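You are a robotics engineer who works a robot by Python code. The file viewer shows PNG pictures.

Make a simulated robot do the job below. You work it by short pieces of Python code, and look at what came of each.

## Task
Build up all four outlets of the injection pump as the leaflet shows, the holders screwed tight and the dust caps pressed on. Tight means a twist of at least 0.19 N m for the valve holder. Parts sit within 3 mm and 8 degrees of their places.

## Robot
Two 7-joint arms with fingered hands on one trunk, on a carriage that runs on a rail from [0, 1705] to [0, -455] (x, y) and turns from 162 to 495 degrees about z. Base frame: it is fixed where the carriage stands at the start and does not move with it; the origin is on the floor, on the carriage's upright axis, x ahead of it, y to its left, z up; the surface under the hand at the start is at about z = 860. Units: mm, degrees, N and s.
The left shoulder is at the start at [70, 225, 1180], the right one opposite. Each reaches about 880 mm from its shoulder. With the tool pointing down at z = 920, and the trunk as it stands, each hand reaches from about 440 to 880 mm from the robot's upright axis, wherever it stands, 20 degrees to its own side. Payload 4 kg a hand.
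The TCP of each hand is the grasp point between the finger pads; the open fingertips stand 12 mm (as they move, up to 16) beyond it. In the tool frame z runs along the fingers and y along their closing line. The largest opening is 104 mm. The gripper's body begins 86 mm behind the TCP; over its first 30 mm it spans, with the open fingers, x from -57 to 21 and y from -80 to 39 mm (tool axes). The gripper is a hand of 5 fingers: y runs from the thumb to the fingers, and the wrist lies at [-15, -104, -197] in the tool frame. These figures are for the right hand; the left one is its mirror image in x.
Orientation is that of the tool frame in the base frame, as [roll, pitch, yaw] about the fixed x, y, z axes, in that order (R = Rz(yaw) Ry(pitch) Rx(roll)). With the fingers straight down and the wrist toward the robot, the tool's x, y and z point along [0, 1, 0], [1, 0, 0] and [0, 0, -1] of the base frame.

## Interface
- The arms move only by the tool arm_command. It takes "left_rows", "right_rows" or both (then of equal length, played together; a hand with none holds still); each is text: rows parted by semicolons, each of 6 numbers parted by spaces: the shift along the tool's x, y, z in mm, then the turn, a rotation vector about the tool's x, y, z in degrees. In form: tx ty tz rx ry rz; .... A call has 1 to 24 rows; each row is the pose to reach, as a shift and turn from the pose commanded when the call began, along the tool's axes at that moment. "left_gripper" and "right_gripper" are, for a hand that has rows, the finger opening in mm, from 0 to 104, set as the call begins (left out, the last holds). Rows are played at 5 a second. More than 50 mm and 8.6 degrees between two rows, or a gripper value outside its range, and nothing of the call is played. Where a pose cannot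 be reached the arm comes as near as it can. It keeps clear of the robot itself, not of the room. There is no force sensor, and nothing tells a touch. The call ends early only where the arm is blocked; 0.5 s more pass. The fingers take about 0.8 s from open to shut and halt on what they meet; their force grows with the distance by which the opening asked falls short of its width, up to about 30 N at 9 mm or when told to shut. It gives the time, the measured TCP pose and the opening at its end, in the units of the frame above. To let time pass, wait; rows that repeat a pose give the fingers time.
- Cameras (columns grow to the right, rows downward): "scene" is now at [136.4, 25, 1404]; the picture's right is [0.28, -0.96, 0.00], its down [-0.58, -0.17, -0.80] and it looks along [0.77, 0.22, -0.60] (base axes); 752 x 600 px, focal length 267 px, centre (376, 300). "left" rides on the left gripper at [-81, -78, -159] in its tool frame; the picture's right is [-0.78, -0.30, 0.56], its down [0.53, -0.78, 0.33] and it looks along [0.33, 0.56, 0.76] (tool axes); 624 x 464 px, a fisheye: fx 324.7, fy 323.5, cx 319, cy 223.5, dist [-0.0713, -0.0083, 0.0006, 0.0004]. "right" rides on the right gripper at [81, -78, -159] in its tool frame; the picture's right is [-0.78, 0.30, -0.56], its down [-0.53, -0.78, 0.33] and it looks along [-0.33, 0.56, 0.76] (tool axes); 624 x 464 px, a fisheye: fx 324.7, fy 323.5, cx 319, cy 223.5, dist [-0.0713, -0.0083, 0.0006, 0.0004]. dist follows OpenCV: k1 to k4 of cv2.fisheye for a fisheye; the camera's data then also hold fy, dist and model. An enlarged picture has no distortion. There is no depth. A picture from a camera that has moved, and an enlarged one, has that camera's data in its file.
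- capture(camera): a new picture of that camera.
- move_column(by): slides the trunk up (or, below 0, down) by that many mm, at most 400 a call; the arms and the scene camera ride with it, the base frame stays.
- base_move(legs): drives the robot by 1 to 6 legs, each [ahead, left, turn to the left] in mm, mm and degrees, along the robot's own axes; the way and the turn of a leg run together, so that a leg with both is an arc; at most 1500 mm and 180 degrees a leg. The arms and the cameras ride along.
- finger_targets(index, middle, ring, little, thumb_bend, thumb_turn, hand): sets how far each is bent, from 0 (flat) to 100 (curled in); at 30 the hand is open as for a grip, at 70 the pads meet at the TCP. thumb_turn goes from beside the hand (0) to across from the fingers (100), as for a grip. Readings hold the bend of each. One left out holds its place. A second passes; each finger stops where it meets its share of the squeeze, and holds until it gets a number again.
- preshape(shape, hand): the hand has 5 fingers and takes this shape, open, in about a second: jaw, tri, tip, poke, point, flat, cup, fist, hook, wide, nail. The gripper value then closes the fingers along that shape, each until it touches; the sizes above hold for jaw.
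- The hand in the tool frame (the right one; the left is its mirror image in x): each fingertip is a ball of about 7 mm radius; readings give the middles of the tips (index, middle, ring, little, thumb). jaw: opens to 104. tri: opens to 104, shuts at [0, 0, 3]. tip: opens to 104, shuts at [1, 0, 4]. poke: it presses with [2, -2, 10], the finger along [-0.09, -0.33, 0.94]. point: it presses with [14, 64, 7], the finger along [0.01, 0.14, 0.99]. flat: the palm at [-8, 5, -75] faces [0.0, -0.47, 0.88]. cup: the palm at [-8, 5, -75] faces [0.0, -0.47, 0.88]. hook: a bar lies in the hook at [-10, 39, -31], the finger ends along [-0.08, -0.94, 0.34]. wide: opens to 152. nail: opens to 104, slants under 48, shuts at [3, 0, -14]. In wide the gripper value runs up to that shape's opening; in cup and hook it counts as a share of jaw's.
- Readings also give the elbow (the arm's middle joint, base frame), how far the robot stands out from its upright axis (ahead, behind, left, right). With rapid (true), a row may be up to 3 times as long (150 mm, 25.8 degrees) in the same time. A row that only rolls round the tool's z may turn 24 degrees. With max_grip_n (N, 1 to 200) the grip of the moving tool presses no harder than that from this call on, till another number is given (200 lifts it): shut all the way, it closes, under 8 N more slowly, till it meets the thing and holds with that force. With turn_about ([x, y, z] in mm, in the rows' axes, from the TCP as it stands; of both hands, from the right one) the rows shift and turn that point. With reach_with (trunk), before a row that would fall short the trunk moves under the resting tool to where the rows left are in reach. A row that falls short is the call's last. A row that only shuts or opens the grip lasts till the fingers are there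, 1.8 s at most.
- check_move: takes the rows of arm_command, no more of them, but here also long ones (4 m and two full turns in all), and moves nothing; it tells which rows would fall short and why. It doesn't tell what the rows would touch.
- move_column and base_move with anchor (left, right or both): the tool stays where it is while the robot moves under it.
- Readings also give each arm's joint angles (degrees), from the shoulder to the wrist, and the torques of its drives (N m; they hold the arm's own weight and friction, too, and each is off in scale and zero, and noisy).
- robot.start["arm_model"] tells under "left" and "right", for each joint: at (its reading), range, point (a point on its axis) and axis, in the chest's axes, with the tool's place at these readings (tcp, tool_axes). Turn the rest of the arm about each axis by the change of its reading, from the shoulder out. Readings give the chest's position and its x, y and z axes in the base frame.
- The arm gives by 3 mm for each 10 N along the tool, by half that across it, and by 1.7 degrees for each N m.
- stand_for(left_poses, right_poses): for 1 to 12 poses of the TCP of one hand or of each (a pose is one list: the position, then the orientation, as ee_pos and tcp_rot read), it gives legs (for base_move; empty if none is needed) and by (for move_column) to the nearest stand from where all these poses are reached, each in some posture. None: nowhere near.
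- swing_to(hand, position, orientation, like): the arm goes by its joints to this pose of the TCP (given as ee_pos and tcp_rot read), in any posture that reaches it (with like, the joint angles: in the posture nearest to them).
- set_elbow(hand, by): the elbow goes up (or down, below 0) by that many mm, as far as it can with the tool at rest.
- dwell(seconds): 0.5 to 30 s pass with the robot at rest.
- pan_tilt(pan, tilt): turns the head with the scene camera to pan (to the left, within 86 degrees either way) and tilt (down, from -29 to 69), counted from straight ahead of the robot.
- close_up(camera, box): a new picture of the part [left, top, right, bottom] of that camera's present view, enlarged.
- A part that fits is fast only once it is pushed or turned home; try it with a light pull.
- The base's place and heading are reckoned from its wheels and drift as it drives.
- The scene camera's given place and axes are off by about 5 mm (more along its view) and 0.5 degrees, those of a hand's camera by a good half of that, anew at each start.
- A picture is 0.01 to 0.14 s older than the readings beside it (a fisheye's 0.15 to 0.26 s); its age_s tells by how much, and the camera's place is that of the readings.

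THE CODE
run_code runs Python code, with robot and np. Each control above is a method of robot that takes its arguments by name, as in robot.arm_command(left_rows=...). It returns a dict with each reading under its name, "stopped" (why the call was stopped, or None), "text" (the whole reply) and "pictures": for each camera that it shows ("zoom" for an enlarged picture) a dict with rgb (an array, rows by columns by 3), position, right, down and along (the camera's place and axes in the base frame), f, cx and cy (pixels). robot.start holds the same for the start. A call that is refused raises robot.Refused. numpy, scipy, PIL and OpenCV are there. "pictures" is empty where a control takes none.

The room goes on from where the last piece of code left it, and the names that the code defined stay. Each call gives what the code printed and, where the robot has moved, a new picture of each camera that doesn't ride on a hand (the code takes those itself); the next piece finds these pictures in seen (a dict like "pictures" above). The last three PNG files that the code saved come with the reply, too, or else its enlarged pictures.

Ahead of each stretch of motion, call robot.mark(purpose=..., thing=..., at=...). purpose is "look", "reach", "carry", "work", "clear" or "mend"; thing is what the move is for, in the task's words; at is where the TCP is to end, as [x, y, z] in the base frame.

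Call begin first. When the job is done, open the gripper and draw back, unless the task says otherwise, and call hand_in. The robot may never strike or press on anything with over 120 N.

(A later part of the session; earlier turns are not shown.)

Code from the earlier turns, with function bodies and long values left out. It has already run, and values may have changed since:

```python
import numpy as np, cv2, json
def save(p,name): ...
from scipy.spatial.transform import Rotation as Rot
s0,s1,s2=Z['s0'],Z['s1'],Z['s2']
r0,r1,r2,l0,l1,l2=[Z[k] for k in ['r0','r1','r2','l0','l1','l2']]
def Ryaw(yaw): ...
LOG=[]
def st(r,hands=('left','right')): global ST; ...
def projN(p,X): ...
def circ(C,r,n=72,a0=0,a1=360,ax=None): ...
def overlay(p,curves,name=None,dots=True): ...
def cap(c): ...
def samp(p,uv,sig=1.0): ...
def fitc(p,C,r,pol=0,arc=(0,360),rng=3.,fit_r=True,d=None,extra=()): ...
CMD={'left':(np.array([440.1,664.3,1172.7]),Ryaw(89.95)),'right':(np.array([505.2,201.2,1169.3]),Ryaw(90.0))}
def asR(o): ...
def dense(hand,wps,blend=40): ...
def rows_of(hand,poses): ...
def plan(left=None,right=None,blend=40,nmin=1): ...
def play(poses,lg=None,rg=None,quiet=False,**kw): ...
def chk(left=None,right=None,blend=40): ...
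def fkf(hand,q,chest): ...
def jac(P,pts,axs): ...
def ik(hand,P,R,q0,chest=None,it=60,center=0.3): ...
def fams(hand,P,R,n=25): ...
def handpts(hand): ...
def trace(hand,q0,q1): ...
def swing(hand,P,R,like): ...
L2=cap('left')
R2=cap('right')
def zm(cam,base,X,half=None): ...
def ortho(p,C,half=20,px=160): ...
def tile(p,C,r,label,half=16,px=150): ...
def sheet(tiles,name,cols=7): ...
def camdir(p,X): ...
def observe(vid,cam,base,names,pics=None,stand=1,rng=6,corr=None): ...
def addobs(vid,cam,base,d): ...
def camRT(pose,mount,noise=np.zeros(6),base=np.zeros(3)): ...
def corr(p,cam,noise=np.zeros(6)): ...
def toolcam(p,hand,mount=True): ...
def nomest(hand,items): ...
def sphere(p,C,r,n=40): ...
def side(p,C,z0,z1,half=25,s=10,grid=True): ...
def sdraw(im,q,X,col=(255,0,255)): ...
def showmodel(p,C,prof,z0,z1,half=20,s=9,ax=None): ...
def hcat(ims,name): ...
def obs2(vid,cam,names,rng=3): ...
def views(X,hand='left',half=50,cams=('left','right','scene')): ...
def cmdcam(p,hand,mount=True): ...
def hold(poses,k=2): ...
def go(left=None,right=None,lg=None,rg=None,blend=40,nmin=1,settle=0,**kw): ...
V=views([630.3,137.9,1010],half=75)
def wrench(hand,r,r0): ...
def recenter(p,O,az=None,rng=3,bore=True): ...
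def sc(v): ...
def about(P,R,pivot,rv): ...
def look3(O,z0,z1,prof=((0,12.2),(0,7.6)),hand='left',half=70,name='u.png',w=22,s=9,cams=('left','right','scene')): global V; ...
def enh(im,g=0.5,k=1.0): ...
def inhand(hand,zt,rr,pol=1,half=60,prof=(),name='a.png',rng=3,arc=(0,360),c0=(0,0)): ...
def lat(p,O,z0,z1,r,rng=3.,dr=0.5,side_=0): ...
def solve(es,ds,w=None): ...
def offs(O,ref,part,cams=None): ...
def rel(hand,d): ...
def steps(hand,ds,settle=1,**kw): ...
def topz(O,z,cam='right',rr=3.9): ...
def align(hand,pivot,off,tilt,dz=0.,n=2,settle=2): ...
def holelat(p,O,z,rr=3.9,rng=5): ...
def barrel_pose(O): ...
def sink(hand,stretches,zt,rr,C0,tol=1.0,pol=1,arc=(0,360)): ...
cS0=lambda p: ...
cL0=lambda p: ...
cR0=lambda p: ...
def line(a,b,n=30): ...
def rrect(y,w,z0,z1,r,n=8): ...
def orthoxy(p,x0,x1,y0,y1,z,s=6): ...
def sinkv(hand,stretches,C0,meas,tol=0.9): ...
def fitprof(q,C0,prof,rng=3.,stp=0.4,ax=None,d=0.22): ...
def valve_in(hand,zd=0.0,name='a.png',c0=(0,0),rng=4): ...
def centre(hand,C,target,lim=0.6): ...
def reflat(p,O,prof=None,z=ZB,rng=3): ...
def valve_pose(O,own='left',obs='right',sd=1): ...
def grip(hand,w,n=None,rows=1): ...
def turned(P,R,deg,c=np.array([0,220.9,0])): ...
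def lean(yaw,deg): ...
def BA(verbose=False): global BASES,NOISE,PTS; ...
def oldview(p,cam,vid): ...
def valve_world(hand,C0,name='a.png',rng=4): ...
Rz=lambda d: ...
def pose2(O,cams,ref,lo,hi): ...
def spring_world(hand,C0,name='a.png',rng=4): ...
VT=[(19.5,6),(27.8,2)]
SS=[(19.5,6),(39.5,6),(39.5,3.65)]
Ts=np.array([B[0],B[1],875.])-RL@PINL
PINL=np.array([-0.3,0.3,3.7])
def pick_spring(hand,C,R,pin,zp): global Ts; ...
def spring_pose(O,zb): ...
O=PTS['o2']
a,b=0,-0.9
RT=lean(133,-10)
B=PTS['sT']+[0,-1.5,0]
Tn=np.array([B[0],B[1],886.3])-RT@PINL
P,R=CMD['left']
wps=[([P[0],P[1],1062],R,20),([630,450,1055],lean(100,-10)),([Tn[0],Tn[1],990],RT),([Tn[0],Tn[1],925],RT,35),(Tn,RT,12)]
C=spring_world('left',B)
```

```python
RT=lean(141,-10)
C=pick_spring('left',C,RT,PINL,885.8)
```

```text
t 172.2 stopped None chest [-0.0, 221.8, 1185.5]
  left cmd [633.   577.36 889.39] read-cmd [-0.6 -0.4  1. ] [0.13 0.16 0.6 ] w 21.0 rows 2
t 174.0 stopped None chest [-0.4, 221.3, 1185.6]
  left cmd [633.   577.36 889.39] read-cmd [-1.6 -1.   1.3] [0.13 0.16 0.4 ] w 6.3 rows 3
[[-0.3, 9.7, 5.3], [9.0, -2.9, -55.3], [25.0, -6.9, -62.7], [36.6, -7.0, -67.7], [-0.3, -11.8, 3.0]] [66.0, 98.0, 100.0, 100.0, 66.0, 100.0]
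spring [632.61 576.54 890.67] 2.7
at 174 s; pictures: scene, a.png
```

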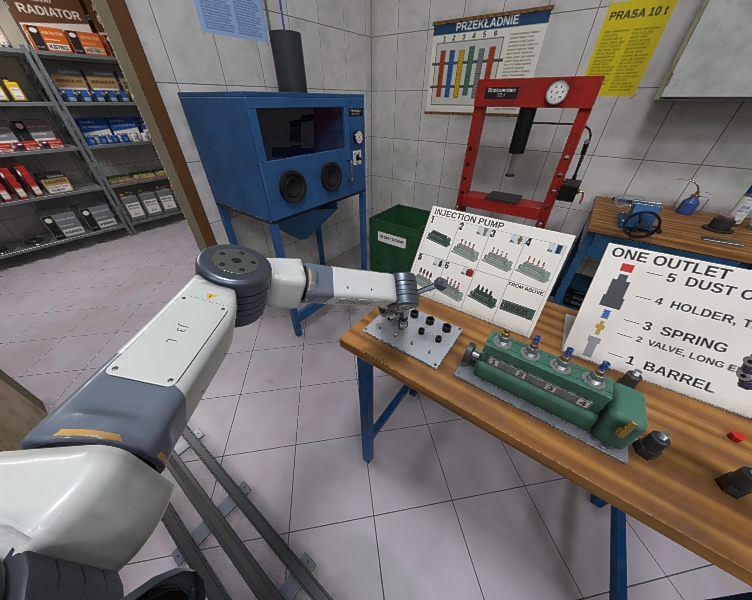

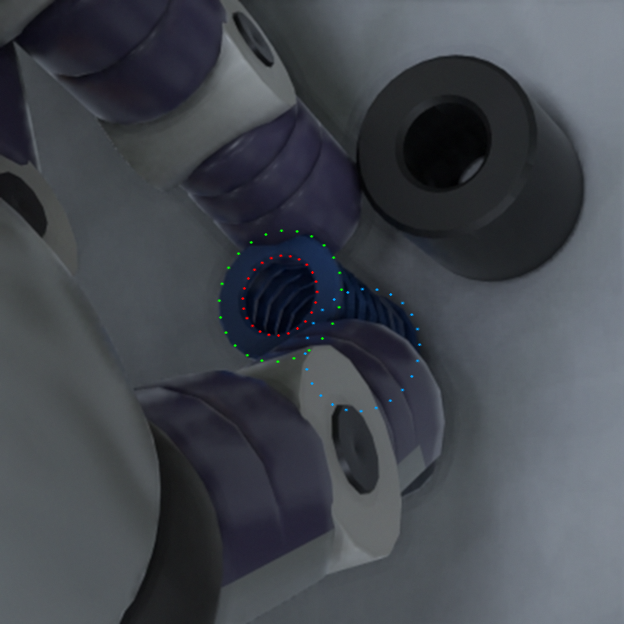

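```python
O=PTS['o1']; bt=RT.T@(np.array([C[0],C[1],869.5])-Ts); print(bt)
Ri=lean(45,-10); H=np.array([O[0],O[1]-3,1017.5])-Ri@bt
wps=[([Ts[0],Ts[1],925],RT,14),([Ts[0],Ts[1]-20,1030],lean(120,-10),35),([630,420,1066],lean(70,-10)),([H[0],H[1],1062],Ri),(H,Ri,10)]
robot.mark(purpose='carry',thing='spring to outlet 1',at=[float(x) for x in H])
r=go(left=wps,blend=[10,45,40,14],settle=2)
look3(O,995,1047,prof=VT,hand='left',half=45,w=16,s=12)
```

```text
[ 3.24273303 -0.88626673 19.62677436]
t 178.7 stopped None chest [0.1, 221.7, 1190.2]
left [629.4, 312.2, 1038.8] [-179.9, 10.1, 45.3] w 6.3 q [91.9, 2.4, -85.6, 54.4, 107.0, -60.9, -13.8] elb [310.0, 572.0, 1203.8]
  left cmd [ 630.04  310.96 1037.39] read-cmd [-0.6  1.2  1.4] [-0.    0.14  0.28] w 6.3 rows 22
at 179 s; pictures: scene, u.png
```

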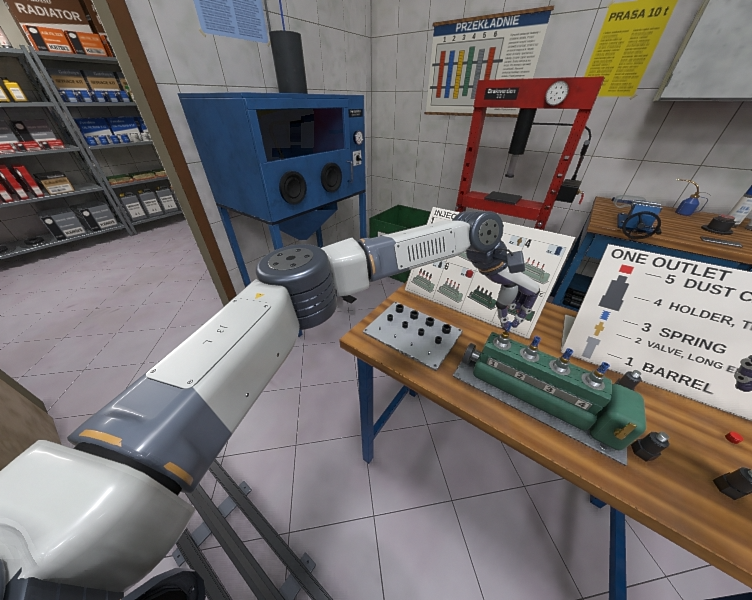

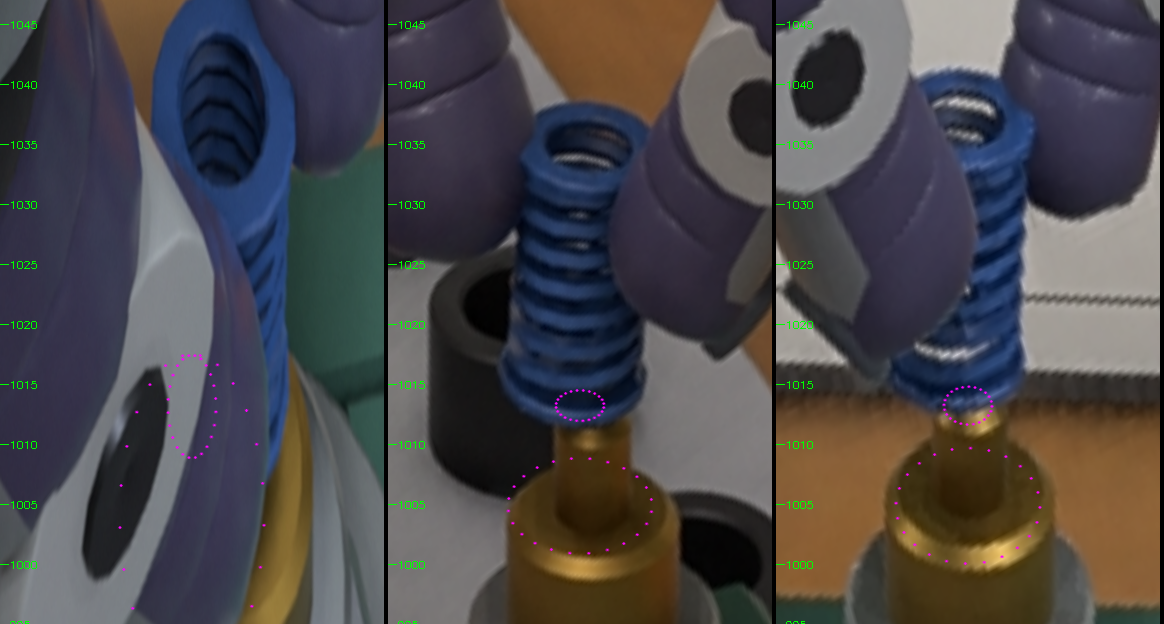

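```python
r=align('left',[O[0]-1.2,O[1]+1.3,1017],[-1.2,1.28],[0.075,-0.034],dz=-0.3)
look3(O,995,1047,prof=VT,hand='left',half=45,w=16,s=12,cams=('right','scene'))
```

```text
t 179.6 stopped None chest [0.1, 221.4, 1190.2]
  left cmd [ 629.71  310.37 1037.33] read-cmd [0.8 0.9 1.1] [ 0.05 -0.11  0.22] w 6.3 rows 4
at 180 s; pictures: scene, u.png
```

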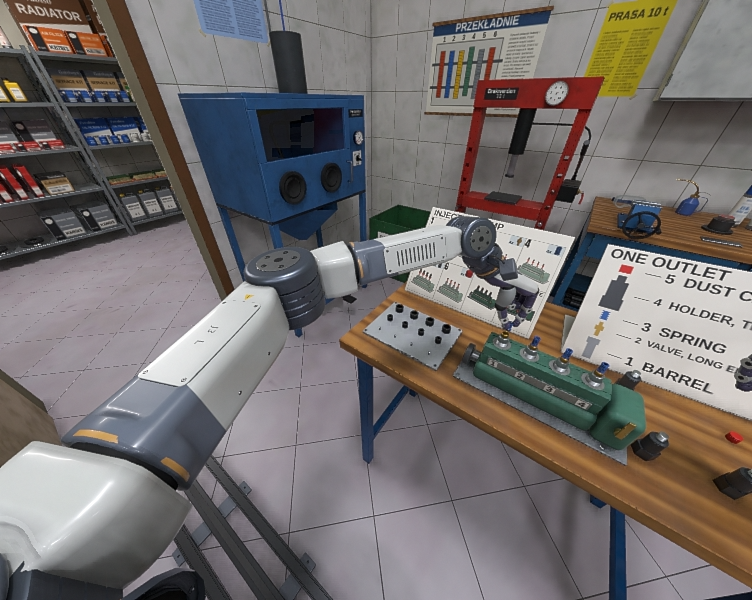

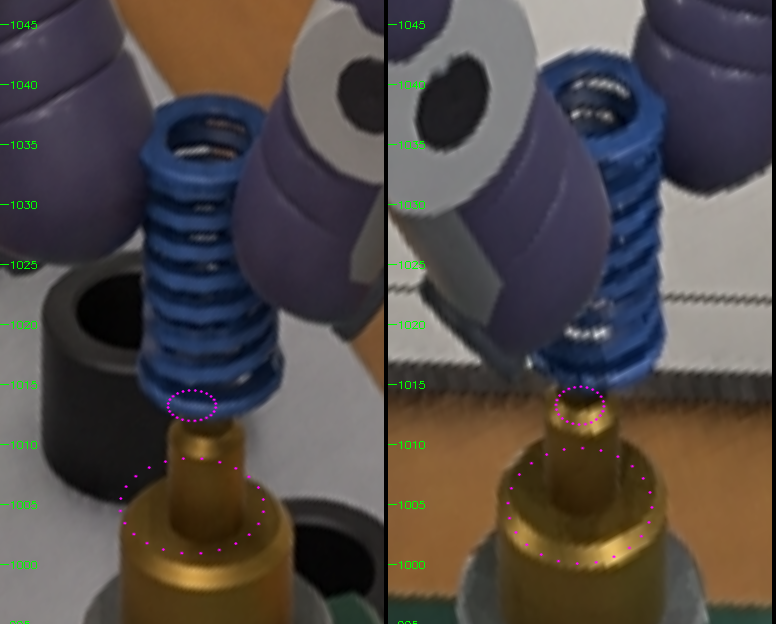

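```python
a,b=0,0.8
r=steps('left',[[a,b,-2],[a,b,-5],[a,b,-8]],2,quiet=True)
look3(O,995,1047,prof=VT,hand='left',half=45,w=16,s=12,cams=('right','scene'))
```

```text
t 180.7 stopped None chest [-0.1, 221.7, 1190.2]
  left cmd [ 629.71  311.17 1029.33] read-cmd [-0.1 -0.3 -0.3] [ 0.05 -0.11  0.22] w 6.3 rows 5
at 181 s; pictures: scene, u.png
```

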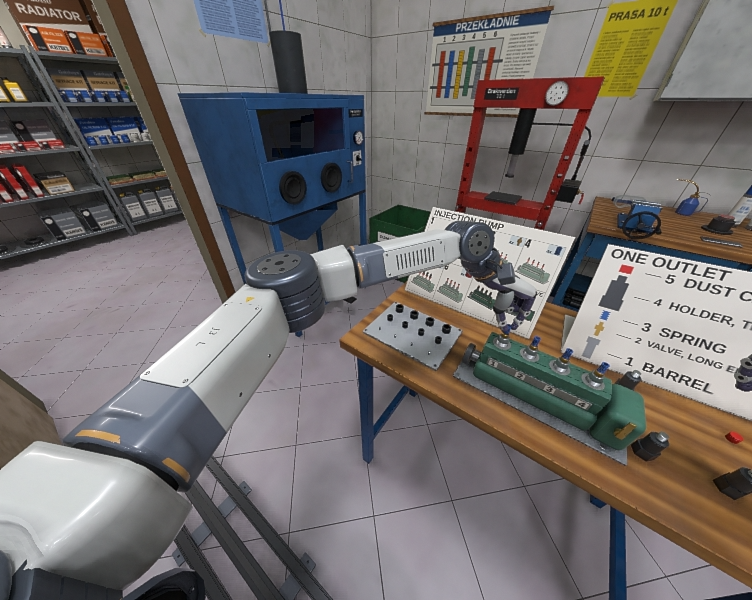

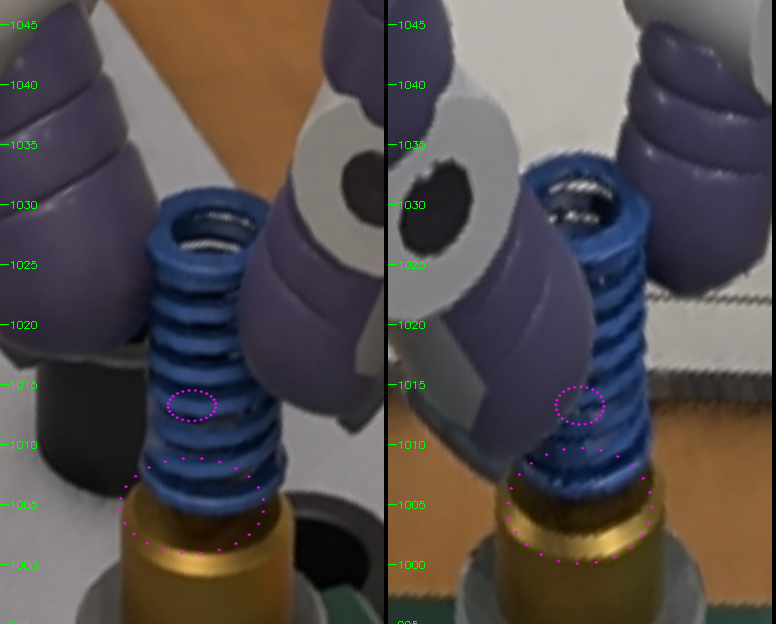

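```python
r=steps('left',[[-.2,0,-2],[-.3,0,-3.6]],0,quiet=True)
robot.mark(purpose='clear',thing='spring in outlet 1',at=[float(x) for x in CMD['left'][0]])
r=grip('left',26)
look3(O,995,1047,prof=SS,hand='left',half=45,w=16,s=12,cams=('right','scene'))
save(cap('right'),'right.png')
HG={'h1':[620,12,933],'h2':[630,-105,933],'h3':[766,46,933],'h4':[569,-234,933]}
HOLD=[(0,6.5),(-11,6.5),(-11,11),(-13,14),(-47,14),(-47,19),(-73,19)]
ims=[]
for n in ('h1','h3'):
    for c in ('scene','right'):
        p=corr(zm(c,corr(cap(c),c),np.array(HG[n])-[0,0,35],55),c); ims.append(showmodel(p,HG[n],HOLD,835,950,26,6))
hcat(ims,'a.png')
```

```text
t 181.6 stopped None chest [-0.3, 221.6, 1190.3]
  left cmd [ 629.41  311.17 1025.73] read-cmd [-0.   0.3  0.5] [ 0.05 -0.11  0.22] w 6.3 rows 2
t 183.0 stopped None chest [-0.1, 221.7, 1190.2]
  left cmd [ 629.41  311.17 1025.73] read-cmd [0.1 0.3 0.3] [ 0.05 -0.11  0.22] w 26.9 rows 1
[[-0.2, 21.7, 3.7], [7.8, -2.9, -49.9], [25.4, -6.9, -55.7], [36.5, -9.6, -62.5], [-1.0, -21.5, 2.6]] [59.0, 95.0, 95.0, 97.0, 60.0, 100.0]
at 183 s; pictures: scene, u.png, right.png, a.png
```

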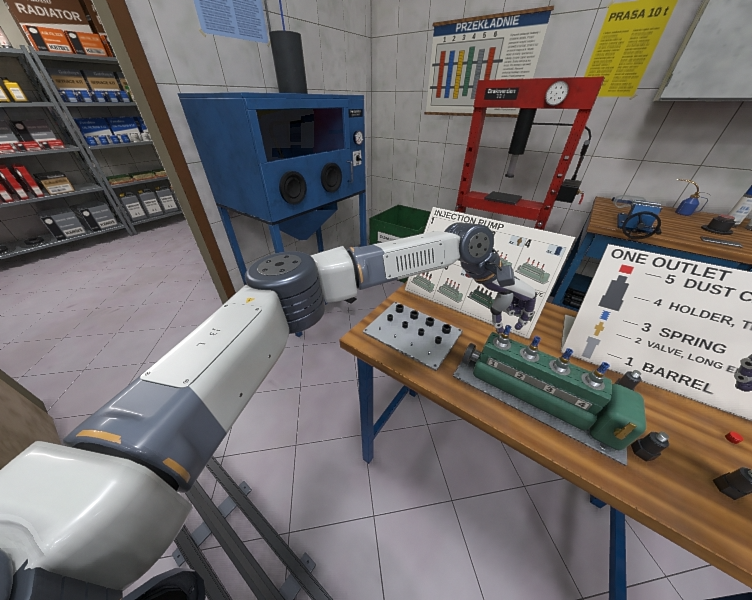

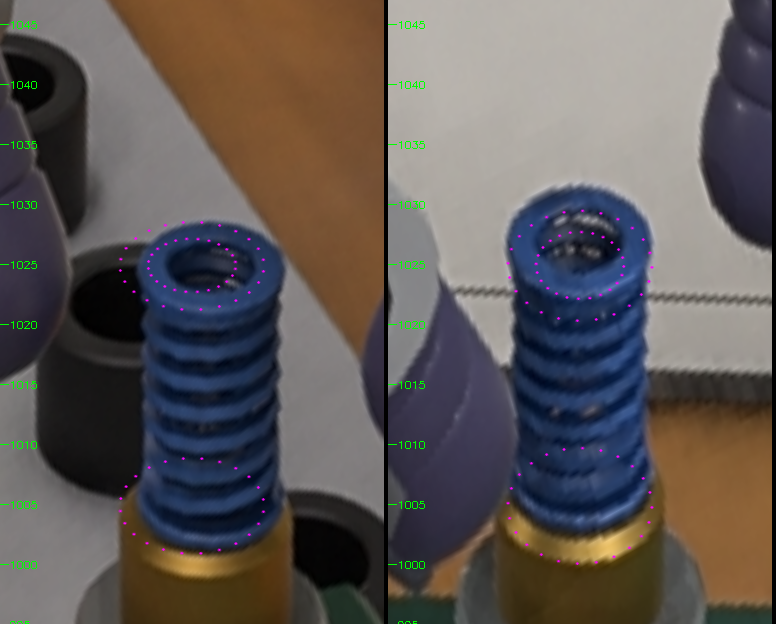

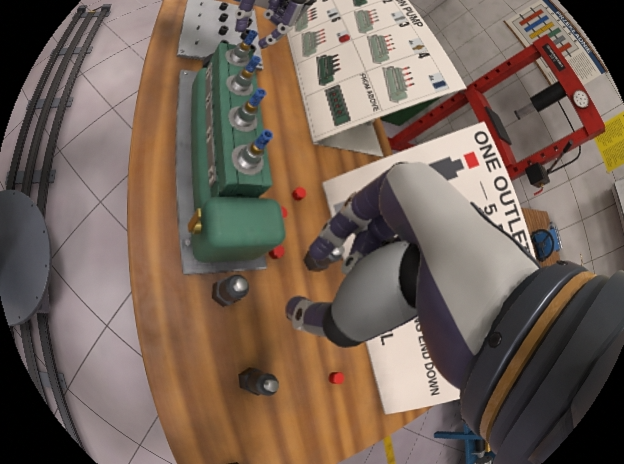

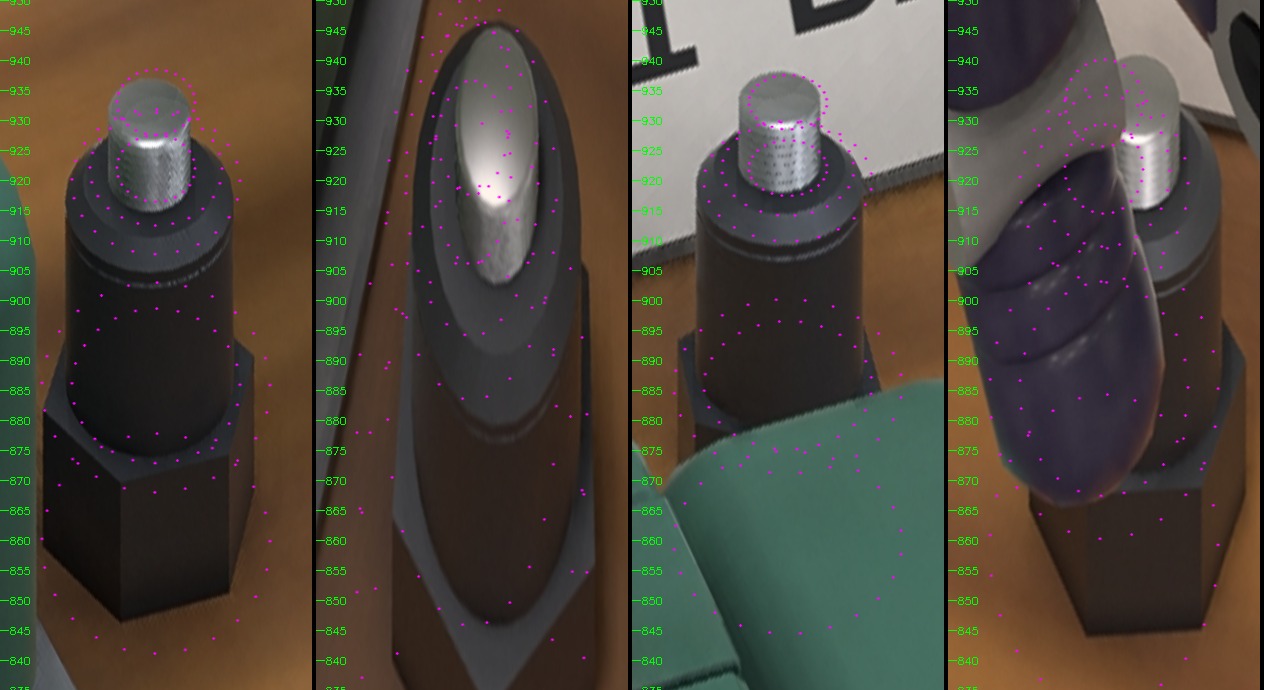

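```python
os2=oldview(s2,'scene','S0'); or2=oldview(r2,'right','R0'); or1=oldview(r1,'right','R0'); oR2=oldview(R2,'right','R2'); ol1=oldview(l1,'left','L0'); oL2=oldview(L2,'left','L2')
HG={'h1':[622,10,931],'h2':[632,-105,931],'h3':[769,44,931],'h4':[570,-234,931]}
HP={}
for n,C in HG.items():
    C=np.array(C,float); VV={'s2':os2}
    if n in('h1','h2'): VV['r2']=or2
    if n in('h1','h3'): VV['r1']=or1
    if n!='h4': VV['l1']=ol1
    VV['R2']=oR2
    es=[];ds=[]
    for c,p in VV.items():
        a,r_,e=lat(p,C,922,931,6.9,rng=7,dr=0.3); es.append(e); ds.append(a); print('  ',n,c,round(a,2),round(r_,2),e.round(2))
    x,res_=solve(es,ds); HP[n]=C+[*x,0]; print(n,HP[n].round(1),res_.round(2))
HOLD=[(0,6.3),(-11,6.9),(-11,11),(-13.5,14),(-46,14),(-46,18.4),(-70.5,18.4)]
hcat([showmodel(os2,HP[n],HOLD,835,950,26,6) for n in HP],'a.png')
for o in ('o4','o1'):
    O=PTS[o]; T0_=np.array([O[0],O[1],1029.])
    ps=[(T0_+[0,0,60],Ryaw(160))]+[(T0_,Ryaw(y)) for y in (180,200,215,180,150,120,90,70,50,35,20)]
    print(o,robot.check_move(right_rows=rows_of('right',ps))['text'].split('\n')[0])
```

```text
h1 s2 -2.1 6.65 [-0.04 -1.  ]
   h1 r2 -2.1 6.85 [-0.27 -0.96]
   h1 r1 -1.94 6.8 [-0.27 -0.96]
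   h1 l1 -1.26 6.8 [-0.81 -0.59]
   h1 R2 -1.36 6.6 [ 0.55 -0.84]
h1 [622.3  12.  931. ] [ 0.11  0.12 -0.04 -0.13 -0.14]
   h2 s2 2.16 6.8 [-0.27 -0.96]
   h2 r2 0.74 6.8 [-0.63 -0.78]
   h2 l1 -0.2 6.65 [-0.87 -0.5 ]
   h2 R2 1.54 7.0 [-0.18 -0.98]
h2 [ 633.5 -107.2  931. ] [-0.43  0.04  0.02  0.37]
   h3 s2 -1.1 6.85 [ 0.02 -1.  ]
   h3 r1 -1.46 6.6 [-0.06 -1.  ]
   h3 l1 -2.64 6.6 [-0.62 -0.78]
   h3 R2 -0.94 6.6 [ 0.4  -0.92]
h3 [771.   45.5 931. ] [-0.36 -0.16  0.24  0.36]
   h4 s2 2.34 6.8 [-0.52 -0.85]
   h4 R2 0.24 6.6 [-0.88 -0.48]
h4 [ 571.8 -237.9  931. ] [0. 0.]
o4 every row is in reach
o1 right hand would fall short: row 10, 11, 12 (row 10: the arm would meet the other arm; short by 0.0 mm and 10.0 degrees; the last pose is in reach with the trunk moved by -100.0 mm; with reach_with the robot looks for a place from which the rows are in reach)
at 183 s; pictures: scene, a.png
```

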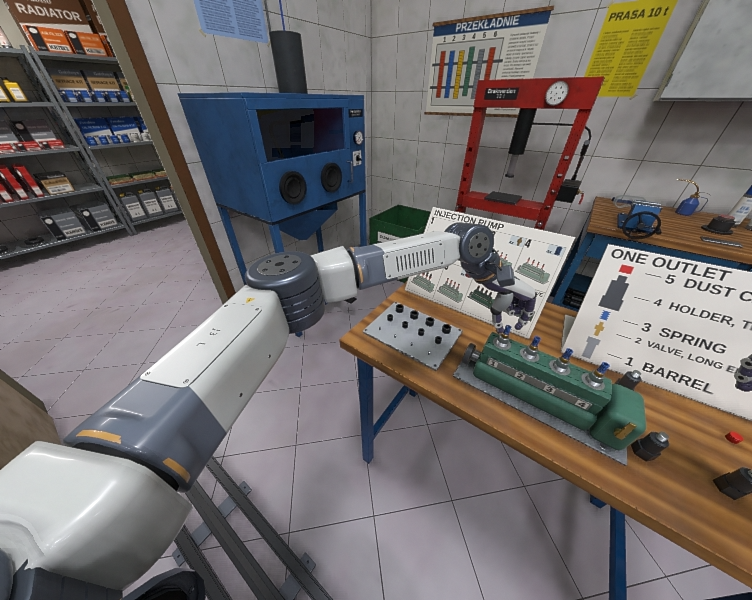

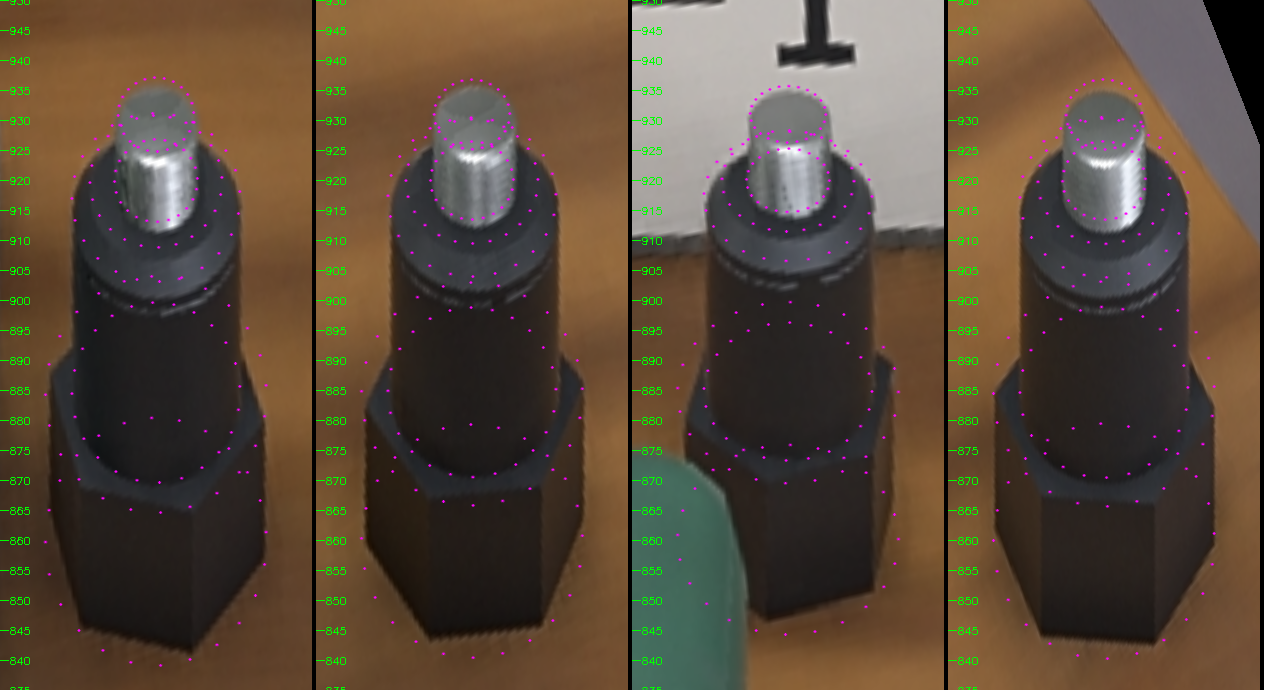

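```python
HOLD=[(0,6.3),(-11.5,6.9),(-11.5,11.5),(-15,14),(-45.5,14),(-45.5,18.4),(-69.7,18.4)]
for n in HP: HP[n][2]=930.2
B=HP['h1']; ZG=911.5
robot.mark(purpose='reach',thing='valve holder',at=[float(B[0]),float(B[1]),ZG])
r=robot.preshape(shape='tri',hand='right'); st(r,[])
Rx=lambda d:Rot.from_euler('x',d,degrees=True).as_matrix()
P,R=CMD['left']
wl=[([P[0],P[1],1066],R,20),([575,525,1100],Rx(-15)@Ryaw(25))]
wr=[([B[0],B[1]-3,1020],88),([B[0],B[1],950],82,30),([B[0],B[1],ZG],82,14)]
chk(left=wl,right=wr,blend=[14,10])
r=go(left=wl,right=wr,rg=44,blend=[14,10],settle=1); print(r['right_fingertips'])
def holder_in(hand='right',zt=None,name='a.png',c0=(0,0),rng=5):
    zt=-(930.2-ZG) if zt is None else zt
    base=cap(hand); q=toolcam(zm(hand,toolcam(base,hand),[0,0,10],85),hand)
    C,s=fitprof(q,[c0[0],c0[1],zt],[(0,6.5,None,1,1),(11.5,6.9,70,1,1),(11.5,11.5,100,1,1),(15,14,90,1,1)],rng); print('tool xy',C.round(2),round(s,1))
    if name: overlay(q,[circ(C-[0,0,dz],r2,36) for dz,r2 in HOLD],name)
    return C,q
C,q=holder_in()
```

```text
t 183.9 stopped None chest [-0.1, 221.7, 1190.2]
rows 15
every row is in reach
left fingertips at the last pose, as now bent (base frame): [[583.0, 506.0, 1101.0], [580.0, 544.0, 1144.0], [594.0, 555.0, 1149.0], [604.0, 564.0, 1154.0], [564.0, 542.0, 1093.0]]
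right fingertips at the last pose, as now bent (base frame): [[682.0, 12.0, 908.0], [676.0, -5.0, 907.0], [613.0, -12.0, 967.0], [610.0, -23.0, 973.0], [565.0, 20.0, 909.0]]
t 187.5 stopped None chest [-0.1, 221.6, 1190.3]
left [574.0, 525.4, 1098.5] [166.7, 6.3, 24.6] w 26.9 q [87.5, 26.5, -68.7, 56.3, 121.2, -80.5, -52.9] elb [233.0, 693.5, 1184.6]
right [623.6, 12.9, 911.6] [-179.8, 0.0, 82.1] w 42.9 q [65.6, 78.7, -77.6, 116.1, 44.8, -68.8, 75.2] elb [333.7, -246.9, 1161.2]
  left cmd [ 575.  525. 1100.] read-cmd [-1.   0.4 -1.5] [0.31 0.16 0.31] w 26.9 rows 16
  right cmd [622.28  11.98 911.5 ] read-cmd [1.3 0.9 0.1] [0.03 0.2  0.1 ] w 42.9 rows 16
[[7.5, 28.9, 4.3], [-8.7, 28.5, 4.7], [-24.5, -7.0, -54.6], [-35.2, -7.7, -61.3], [0.2, -30.0, 3.2]]
tool xy [ -2.29  -0.03 -18.7 ] 2.1
at 188 s; pictures: scene, a.png
```

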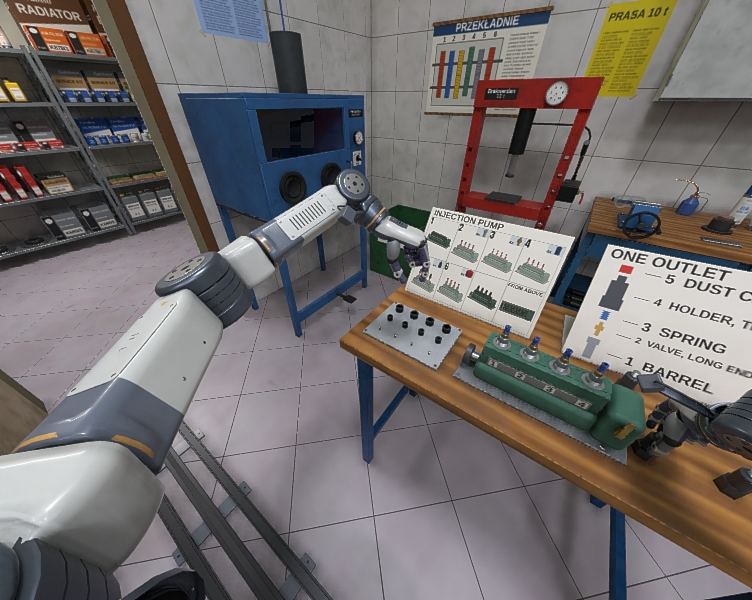

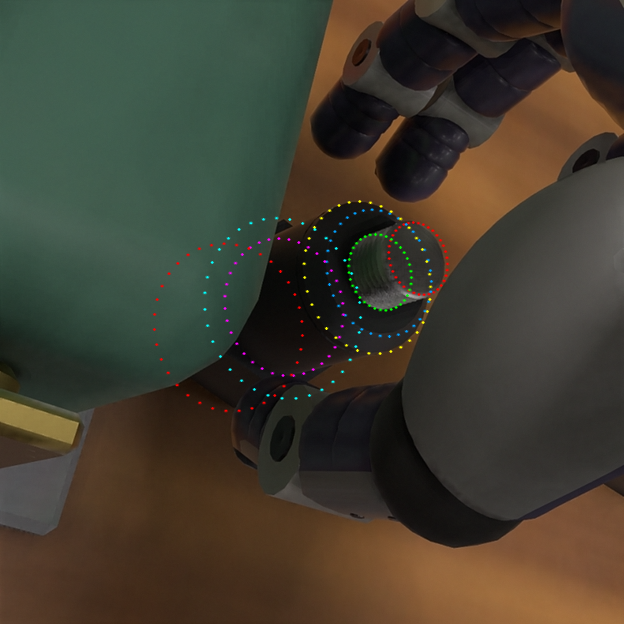

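```python
centre('right',C,(-0.2,0))
r=grip('right',0,20,3)
C,q=holder_in()
O=PTS['o4']; HB=ZG-860.5   # holder's bottom below the TCP
Y0=170; H=np.array([O[0],O[1],1030+HB])-Ryaw(Y0)@[C[0],C[1],0]
P=CMD['right'][0]
wps=[([P[0],P[1]-3,1000],84,25),([P[0],P[1]+10,1095],120),([H[0],H[1],1098],Y0),(H,Y0,10)]
chk(right=wps,blend=[20,40,10])
robot.mark(purpose='carry',thing='valve holder to outlet 4',at=[float(x) for x in H])
r=go(right=wps,blend=[20,40,10],settle=2)
C0,_=holder_in(name=None)
look3(O,965,1105,prof=[(0,12.5),(-10,19),(40,6)],hand='right',half=80,w=28,s=6)
```

```text
t 188.1 stopped None chest [-0.2, 221.5, 1190.3]
  right cmd [621.96   9.91 911.5 ] read-cmd [ 1.1 -0.4 -0.2] [0.03 0.2  0.1 ] w 42.9 rows 1
t 189.8 stopped None chest [0.0, 221.7, 1190.3]
  right cmd [621.96   9.91 911.5 ] read-cmd [ 1.1 -0.  -0.5] [0.03 0.2  0.1 ] w 17.5 rows 3
[[8.8, 16.8, 4.1], [-8.9, 18.3, 4.0], [-24.8, -6.9, -60.6], [-35.5, -6.8, -66.7], [-0.1, -18.1, 2.6]] [63.0, 62.0, 99.0, 100.0, 63.0, 100.0]
tool xy [ -0.14   1.38 -18.7 ] 1.9
rows 18
every row is in reach
right fingertips at the last pose, as now bent (base frame): [[624.0, 157.0, 1077.0], [642.0, 155.0, 1077.0], [653.0, 128.0, 1142.0], [664.0, 126.0, 1148.0], [627.0, 121.0, 1078.0]]
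t 194.0 stopped None chest [0.3, 221.7, 1196.3]
right [631.0, 139.1, 1078.5] [179.8, 0.0, 170.2] w 18.0 q [80.2, 62.1, -62.7, 91.4, 104.9, -76.9, -31.3] elb [410.6, -177.1, 1177.4]
  right cmd [ 629.43  140.03 1081.  ] read-cmd [ 1.6 -0.9 -2.5] [ 0.2  -0.03  0.2 ] w 18.0 rows 20
tool xy [  0.42   1.41 -18.7 ] 2.9
at 194 s; pictures: scene, a.png, u.png
```

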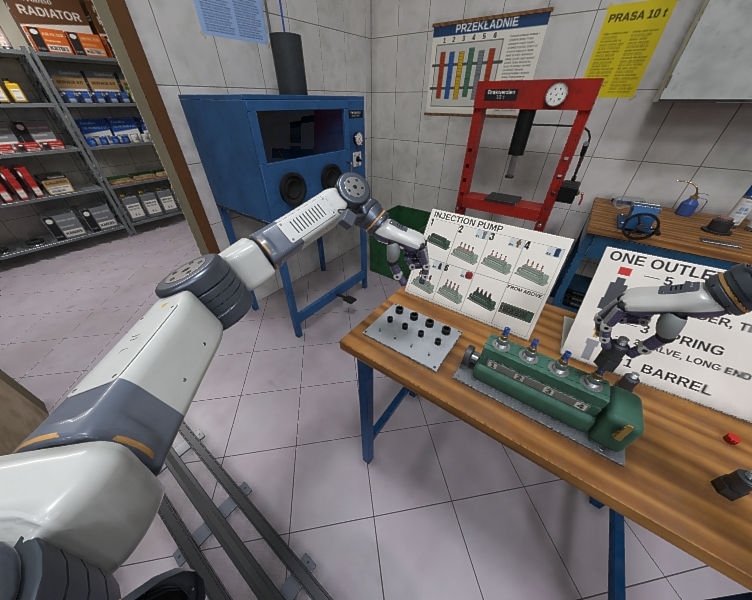

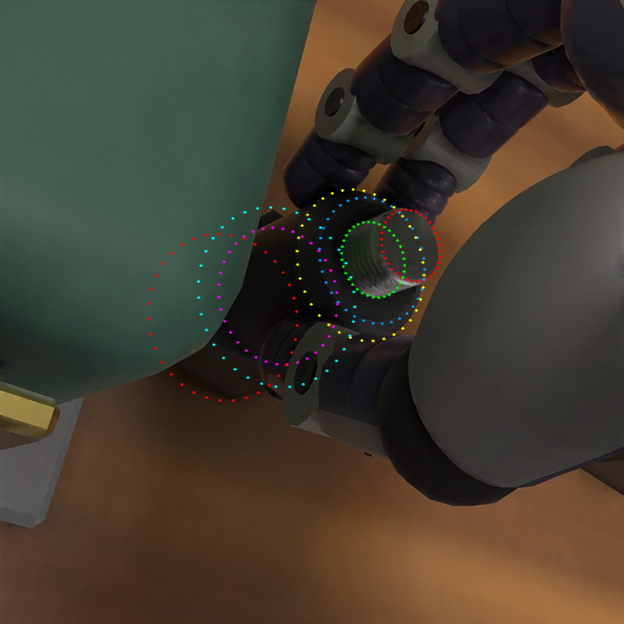

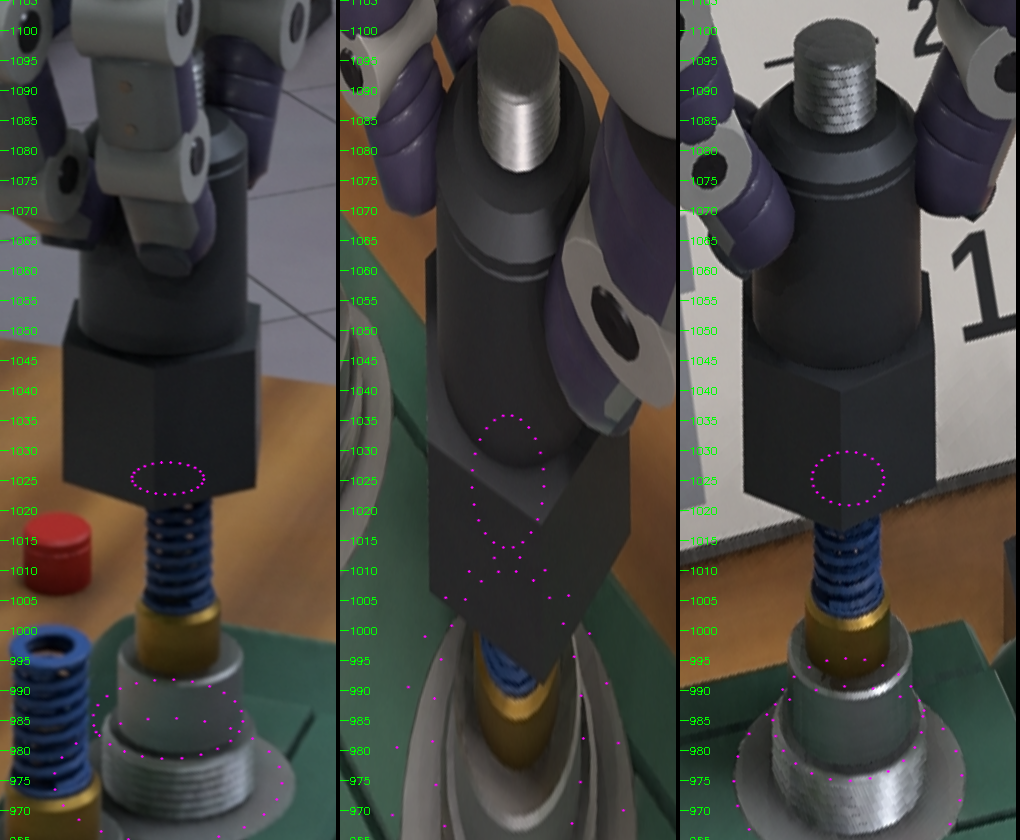

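```python
def holder_pose(O,zb,ref=(987,994,10.35),cams=('left','scene')):
    es=[];ds=[];ls=[]
    for c in cams:
        a0,r0_,e=lat(V[c],O,*ref,dr=0.2,rng=4)
        a1,r1,_=lat(V[c],O,zb+6,zb+11,17.2,dr=1.4,rng=6); a1b,r1b,_=lat(V[c],O,zb+13,zb+18,17.2,dr=1.4,rng=6)
        a2,r2,_=lat(V[c],O,zb+32,zb+38,14,dr=0.2,rng=6); a3,r3,_=lat(V[c],O,zb+62,zb+68,6.9,dr=0.2,rng=6)
        l=(a3-a1)/56.5 if c=='scene' else (a2-a1)/26.5
        print(f'  {c}: ref {a0:.2f} r {r0_:.2f} hex {a1:.2f}/{a1b:.2f} r {r1:.2f} body {a2:.2f} r {r2:.2f} stub {a3:.2f} r {r3:.2f} lean {np.degrees(l):.1f}',e.round(2))
        es.append(e); ds.append(a1-a0-l*8.5); ls.append(l)
    off,_=solve(es,ds); tl,_=solve(es,ls); print('  offset',off.round(2),'lean deg',np.degrees(tl).round(1)); return off,tl
off,tl=holder_pose(O,1028)
```

```text
left: ref 2.10 r 10.50 hex -1.50/-1.50 r 16.05 body -0.80 r 13.95 stub -5.70 r 6.95 lean 1.5 [-0.94 -0.33]
  scene: ref 0.34 r 10.45 hex -1.50/-1.50 r 16.05 body -1.70 r 13.85 stub -2.20 r 6.85 lean -0.7 [-0.29 -0.96]
  offset [3.82 0.66] lean deg [-2.1  1.4]
at 194 s; pictures: none, as the robot has not moved
```

```python
r=align('right',[O[0]+off[0],O[1]+off[1],1028],off,tl,dz=0,settle=0)
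r=steps('right',[[0,0,-4],[0,0,-10],[0,0,-14]],2,quiet=True)
look3(O,965,1095,prof=[(0,12.5),(-10,19)],hand='right',half=80,w=28,s=6,cams=('left','scene'))
off,tl=holder_pose(O,1014)
```

```text
t 194.7 stopped None chest [0.2, 221.5, 1196.3]
  right cmd [ 627.54  138.1  1081.06] read-cmd [ 1.1 -1.1 -0.4] [ 0.06 -0.31  0.18] w 18.0 rows 2
t 195.7 stopped None chest [0.2, 221.6, 1196.3]
  right cmd [ 627.54  138.1  1067.06] read-cmd [ 1.5 -1.4  0.3] [ 0.18 -0.23  0.27] w 18.0 rows 5
  left: ref 2.10 r 10.40 hex 2.10/1.86 r 16.15 body 2.00 r 13.95 stub -3.66 r 6.90 lean -0.2 [-0.94 -0.33]
  scene: ref 0.40 r 10.40 hex 0.94/0.94 r 16.30 body 0.80 r 13.95 stub 0.90 r 6.85 lean -0.0 [-0.29 -0.96]
  offset [ 0.19 -0.63] lean deg [ 0.2 -0. ]
at 196 s; pictures: scene, u.png
```

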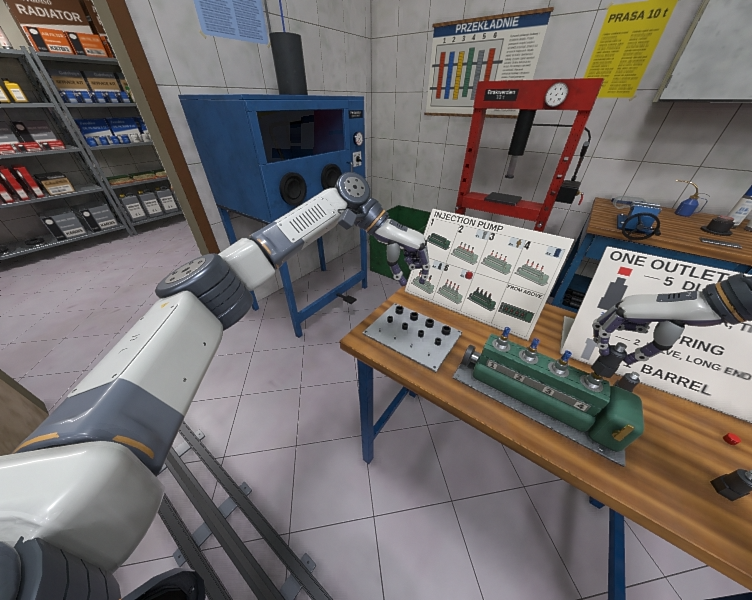

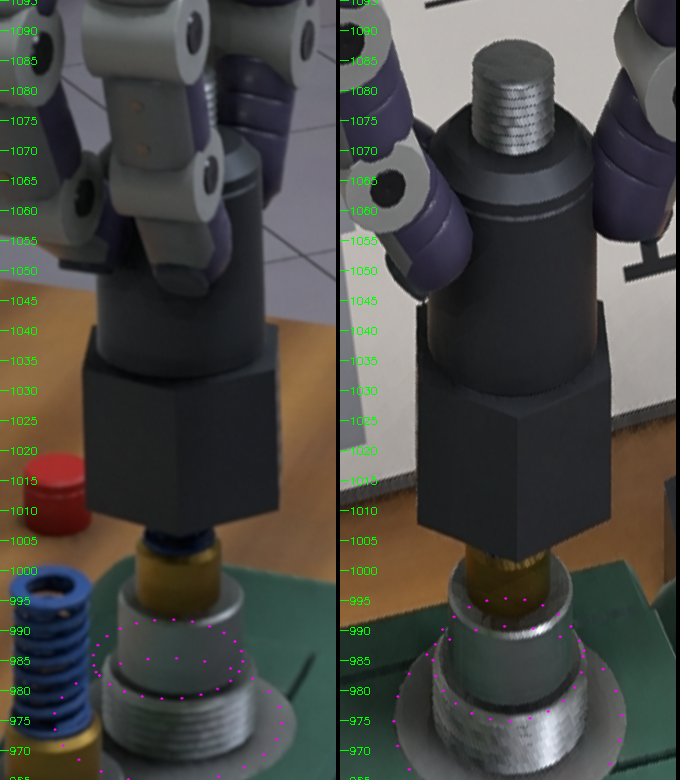

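```python
def holder_top(O,z,cam='scene',verbose=True):
    p=corr(zm(cam,corr(cap(cam),cam),[O[0],O[1],z-10]),cam)
    C,s=fitprof(p,[O[0],O[1],z],[(0,6.8,100,-1,1),(-11.5,6.9,70,1,1),(-15,14,60,1,1),(-17.3,14,50,1,.5)],6,stp=0.6,d=0.4)
    d=C-p['position']; hd=np.array(O[:2])-p['position'][:2]; X=p['position']+d*(hd@hd)/(d[:2]@hd); u=hd/np.linalg.norm(hd); w=X[:2]-O[:2]
    if verbose: print('  holder top z %.2f lateral %.2f score %.1f'%(X[2],w[0]*u[1]-w[1]*u[0],s))
    return X[2]
zt=holder_top(O,1083)
n0=len(LOG)-1
for ds in ([[-.2,.6,-4],[-.2,.6,-9],[-.2,.6,-14]],[[0,0,-4],[0,0,-8],[0,0,-11]]):
    n0=len(LOG)-1; r=steps('right',ds,1,quiet=True); f=wrench('right',LOG[-1],LOG[n0]); print('force',f.round(1))
    z=holder_top(O,CMD['right'][0][2]+16.5); C,_=holder_in(name=None,c0=C0[:2],rng=3)
    if f[2]<-4 or np.linalg.norm(C-C0)>1: break
look3(O,965,1075,prof=[(0,12.5),(-10,19)],hand='right',half=80,w=28,s=7,cams=('left','scene'))
```

```text
holder top z 1084.80 lateral 0.88 score 3.7
t 196.7 stopped None chest [0.3, 221.6, 1196.3]
  right cmd [ 627.34  138.7  1053.06] read-cmd [ 0.2 -2.7 -0.9] [-0.02 -0.2   0.18] w 18.0 rows 4
force [ 0.4  0.2 -0.9]
  holder top z 1070.05 lateral 0.95 score 3.7
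tool xy [ -0.03   1.31 -18.7 ] 2.7
t 197.7 stopped None chest [0.3, 221.6, 1196.3]
  right cmd [ 627.34  138.7  1042.06] read-cmd [ 1.3 -1.3  0.2] [ 0.08 -0.21  0.18] w 18.0 rows 4
force [-1.9 -1.7  1.1]
  holder top z 1060.16 lateral 0.29 score 3.9
tool xy [ -0.04   1.31 -18.7 ] 2.8
at 198 s; pictures: scene, u.png
```

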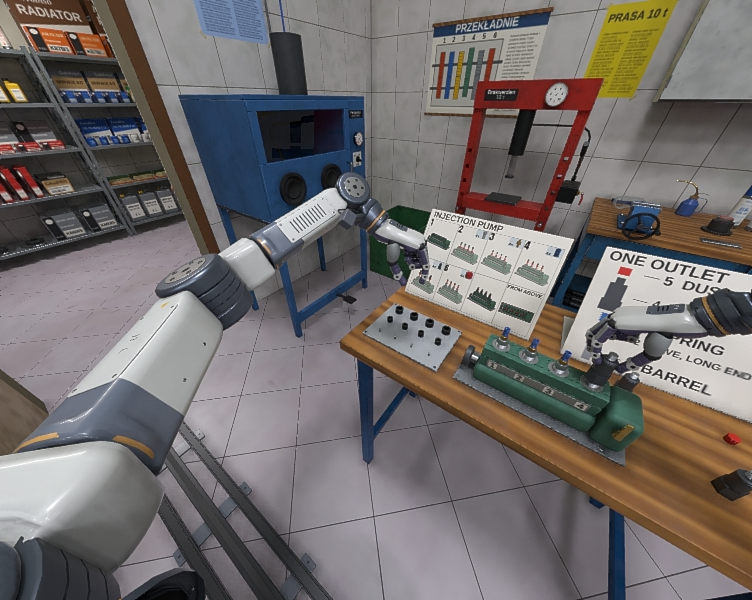

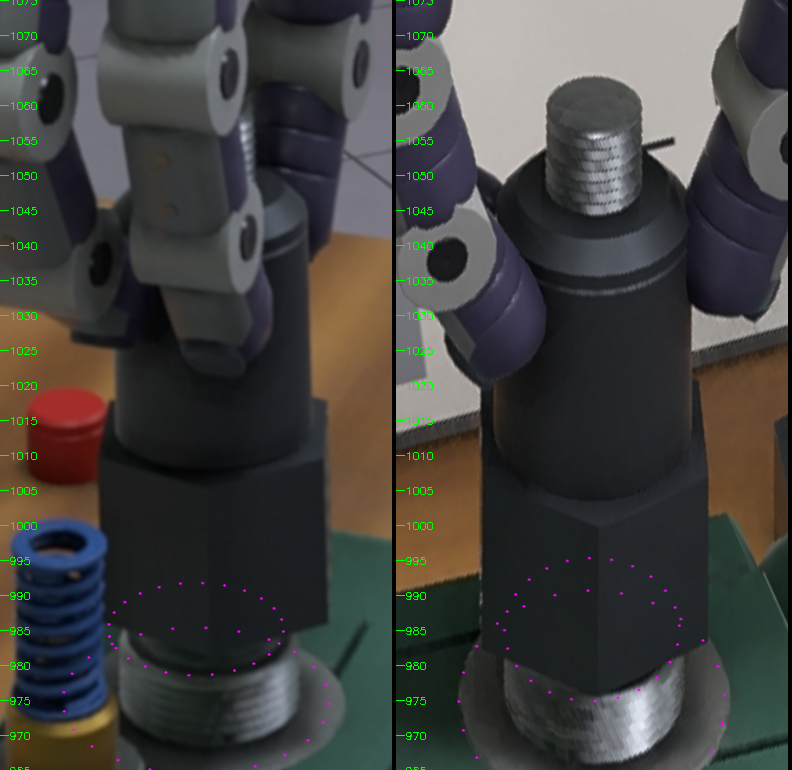

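```python
base_i=len(LOG)-1; zprev=z
for k,ds in enumerate(([[.7,-.2,-1.5],[.7,-.2,-4],[.7,-.2,-6.5]],[[0,0,-1.5],[0,0,-3]],[[0,0,-1.5],[0,0,-3]],[[0,0,-1.5],[0,0,-3]])):
    r=steps('right',ds,2,quiet=True); f=wrench('right',LOG[-1],LOG[base_i]); print('force',f.round(1))
    z=holder_top(O,zprev+ds[-1][2]); C,_=holder_in(name=None,c0=C0[:2],rng=3)
    moved=zprev-z; zprev=z
    if f[2]<-4 or moved<-ds[-1][2]-1.8: break
look3(O,965,1075,prof=[(0,12.5),(-10,19)],hand='right',half=80,w=28,s=7,cams=('left','scene'))
```

```text
t 198.7 stopped None chest [-0.1, 221.8, 1196.4]
  right cmd [ 628.04  138.5  1035.56] read-cmd [ 1.1 -1.   0.9] [ 0.04 -0.41  0.28] w 17.5 rows 5
force [-0.6  0.1 -1.8]
  holder top z 1054.49 lateral 1.19 score 3.9
tool xy [  0.21   0.98 -18.7 ] 2.9
t 199.6 stopped None chest [-1.1, 221.1, 1196.8]
  right cmd [ 628.04  138.5  1032.56] read-cmd [-0.2  0.5  4.2] [ 0.04 -0.41  0.28] w 17.7 rows 4
force [ 1.3  0.8 -5.9]
  holder top z 1053.36 lateral 0.21 score 4.3
tool xy [  0.62   1.33 -18.7 ] 2.8
at 200 s; pictures: scene, u.png
```

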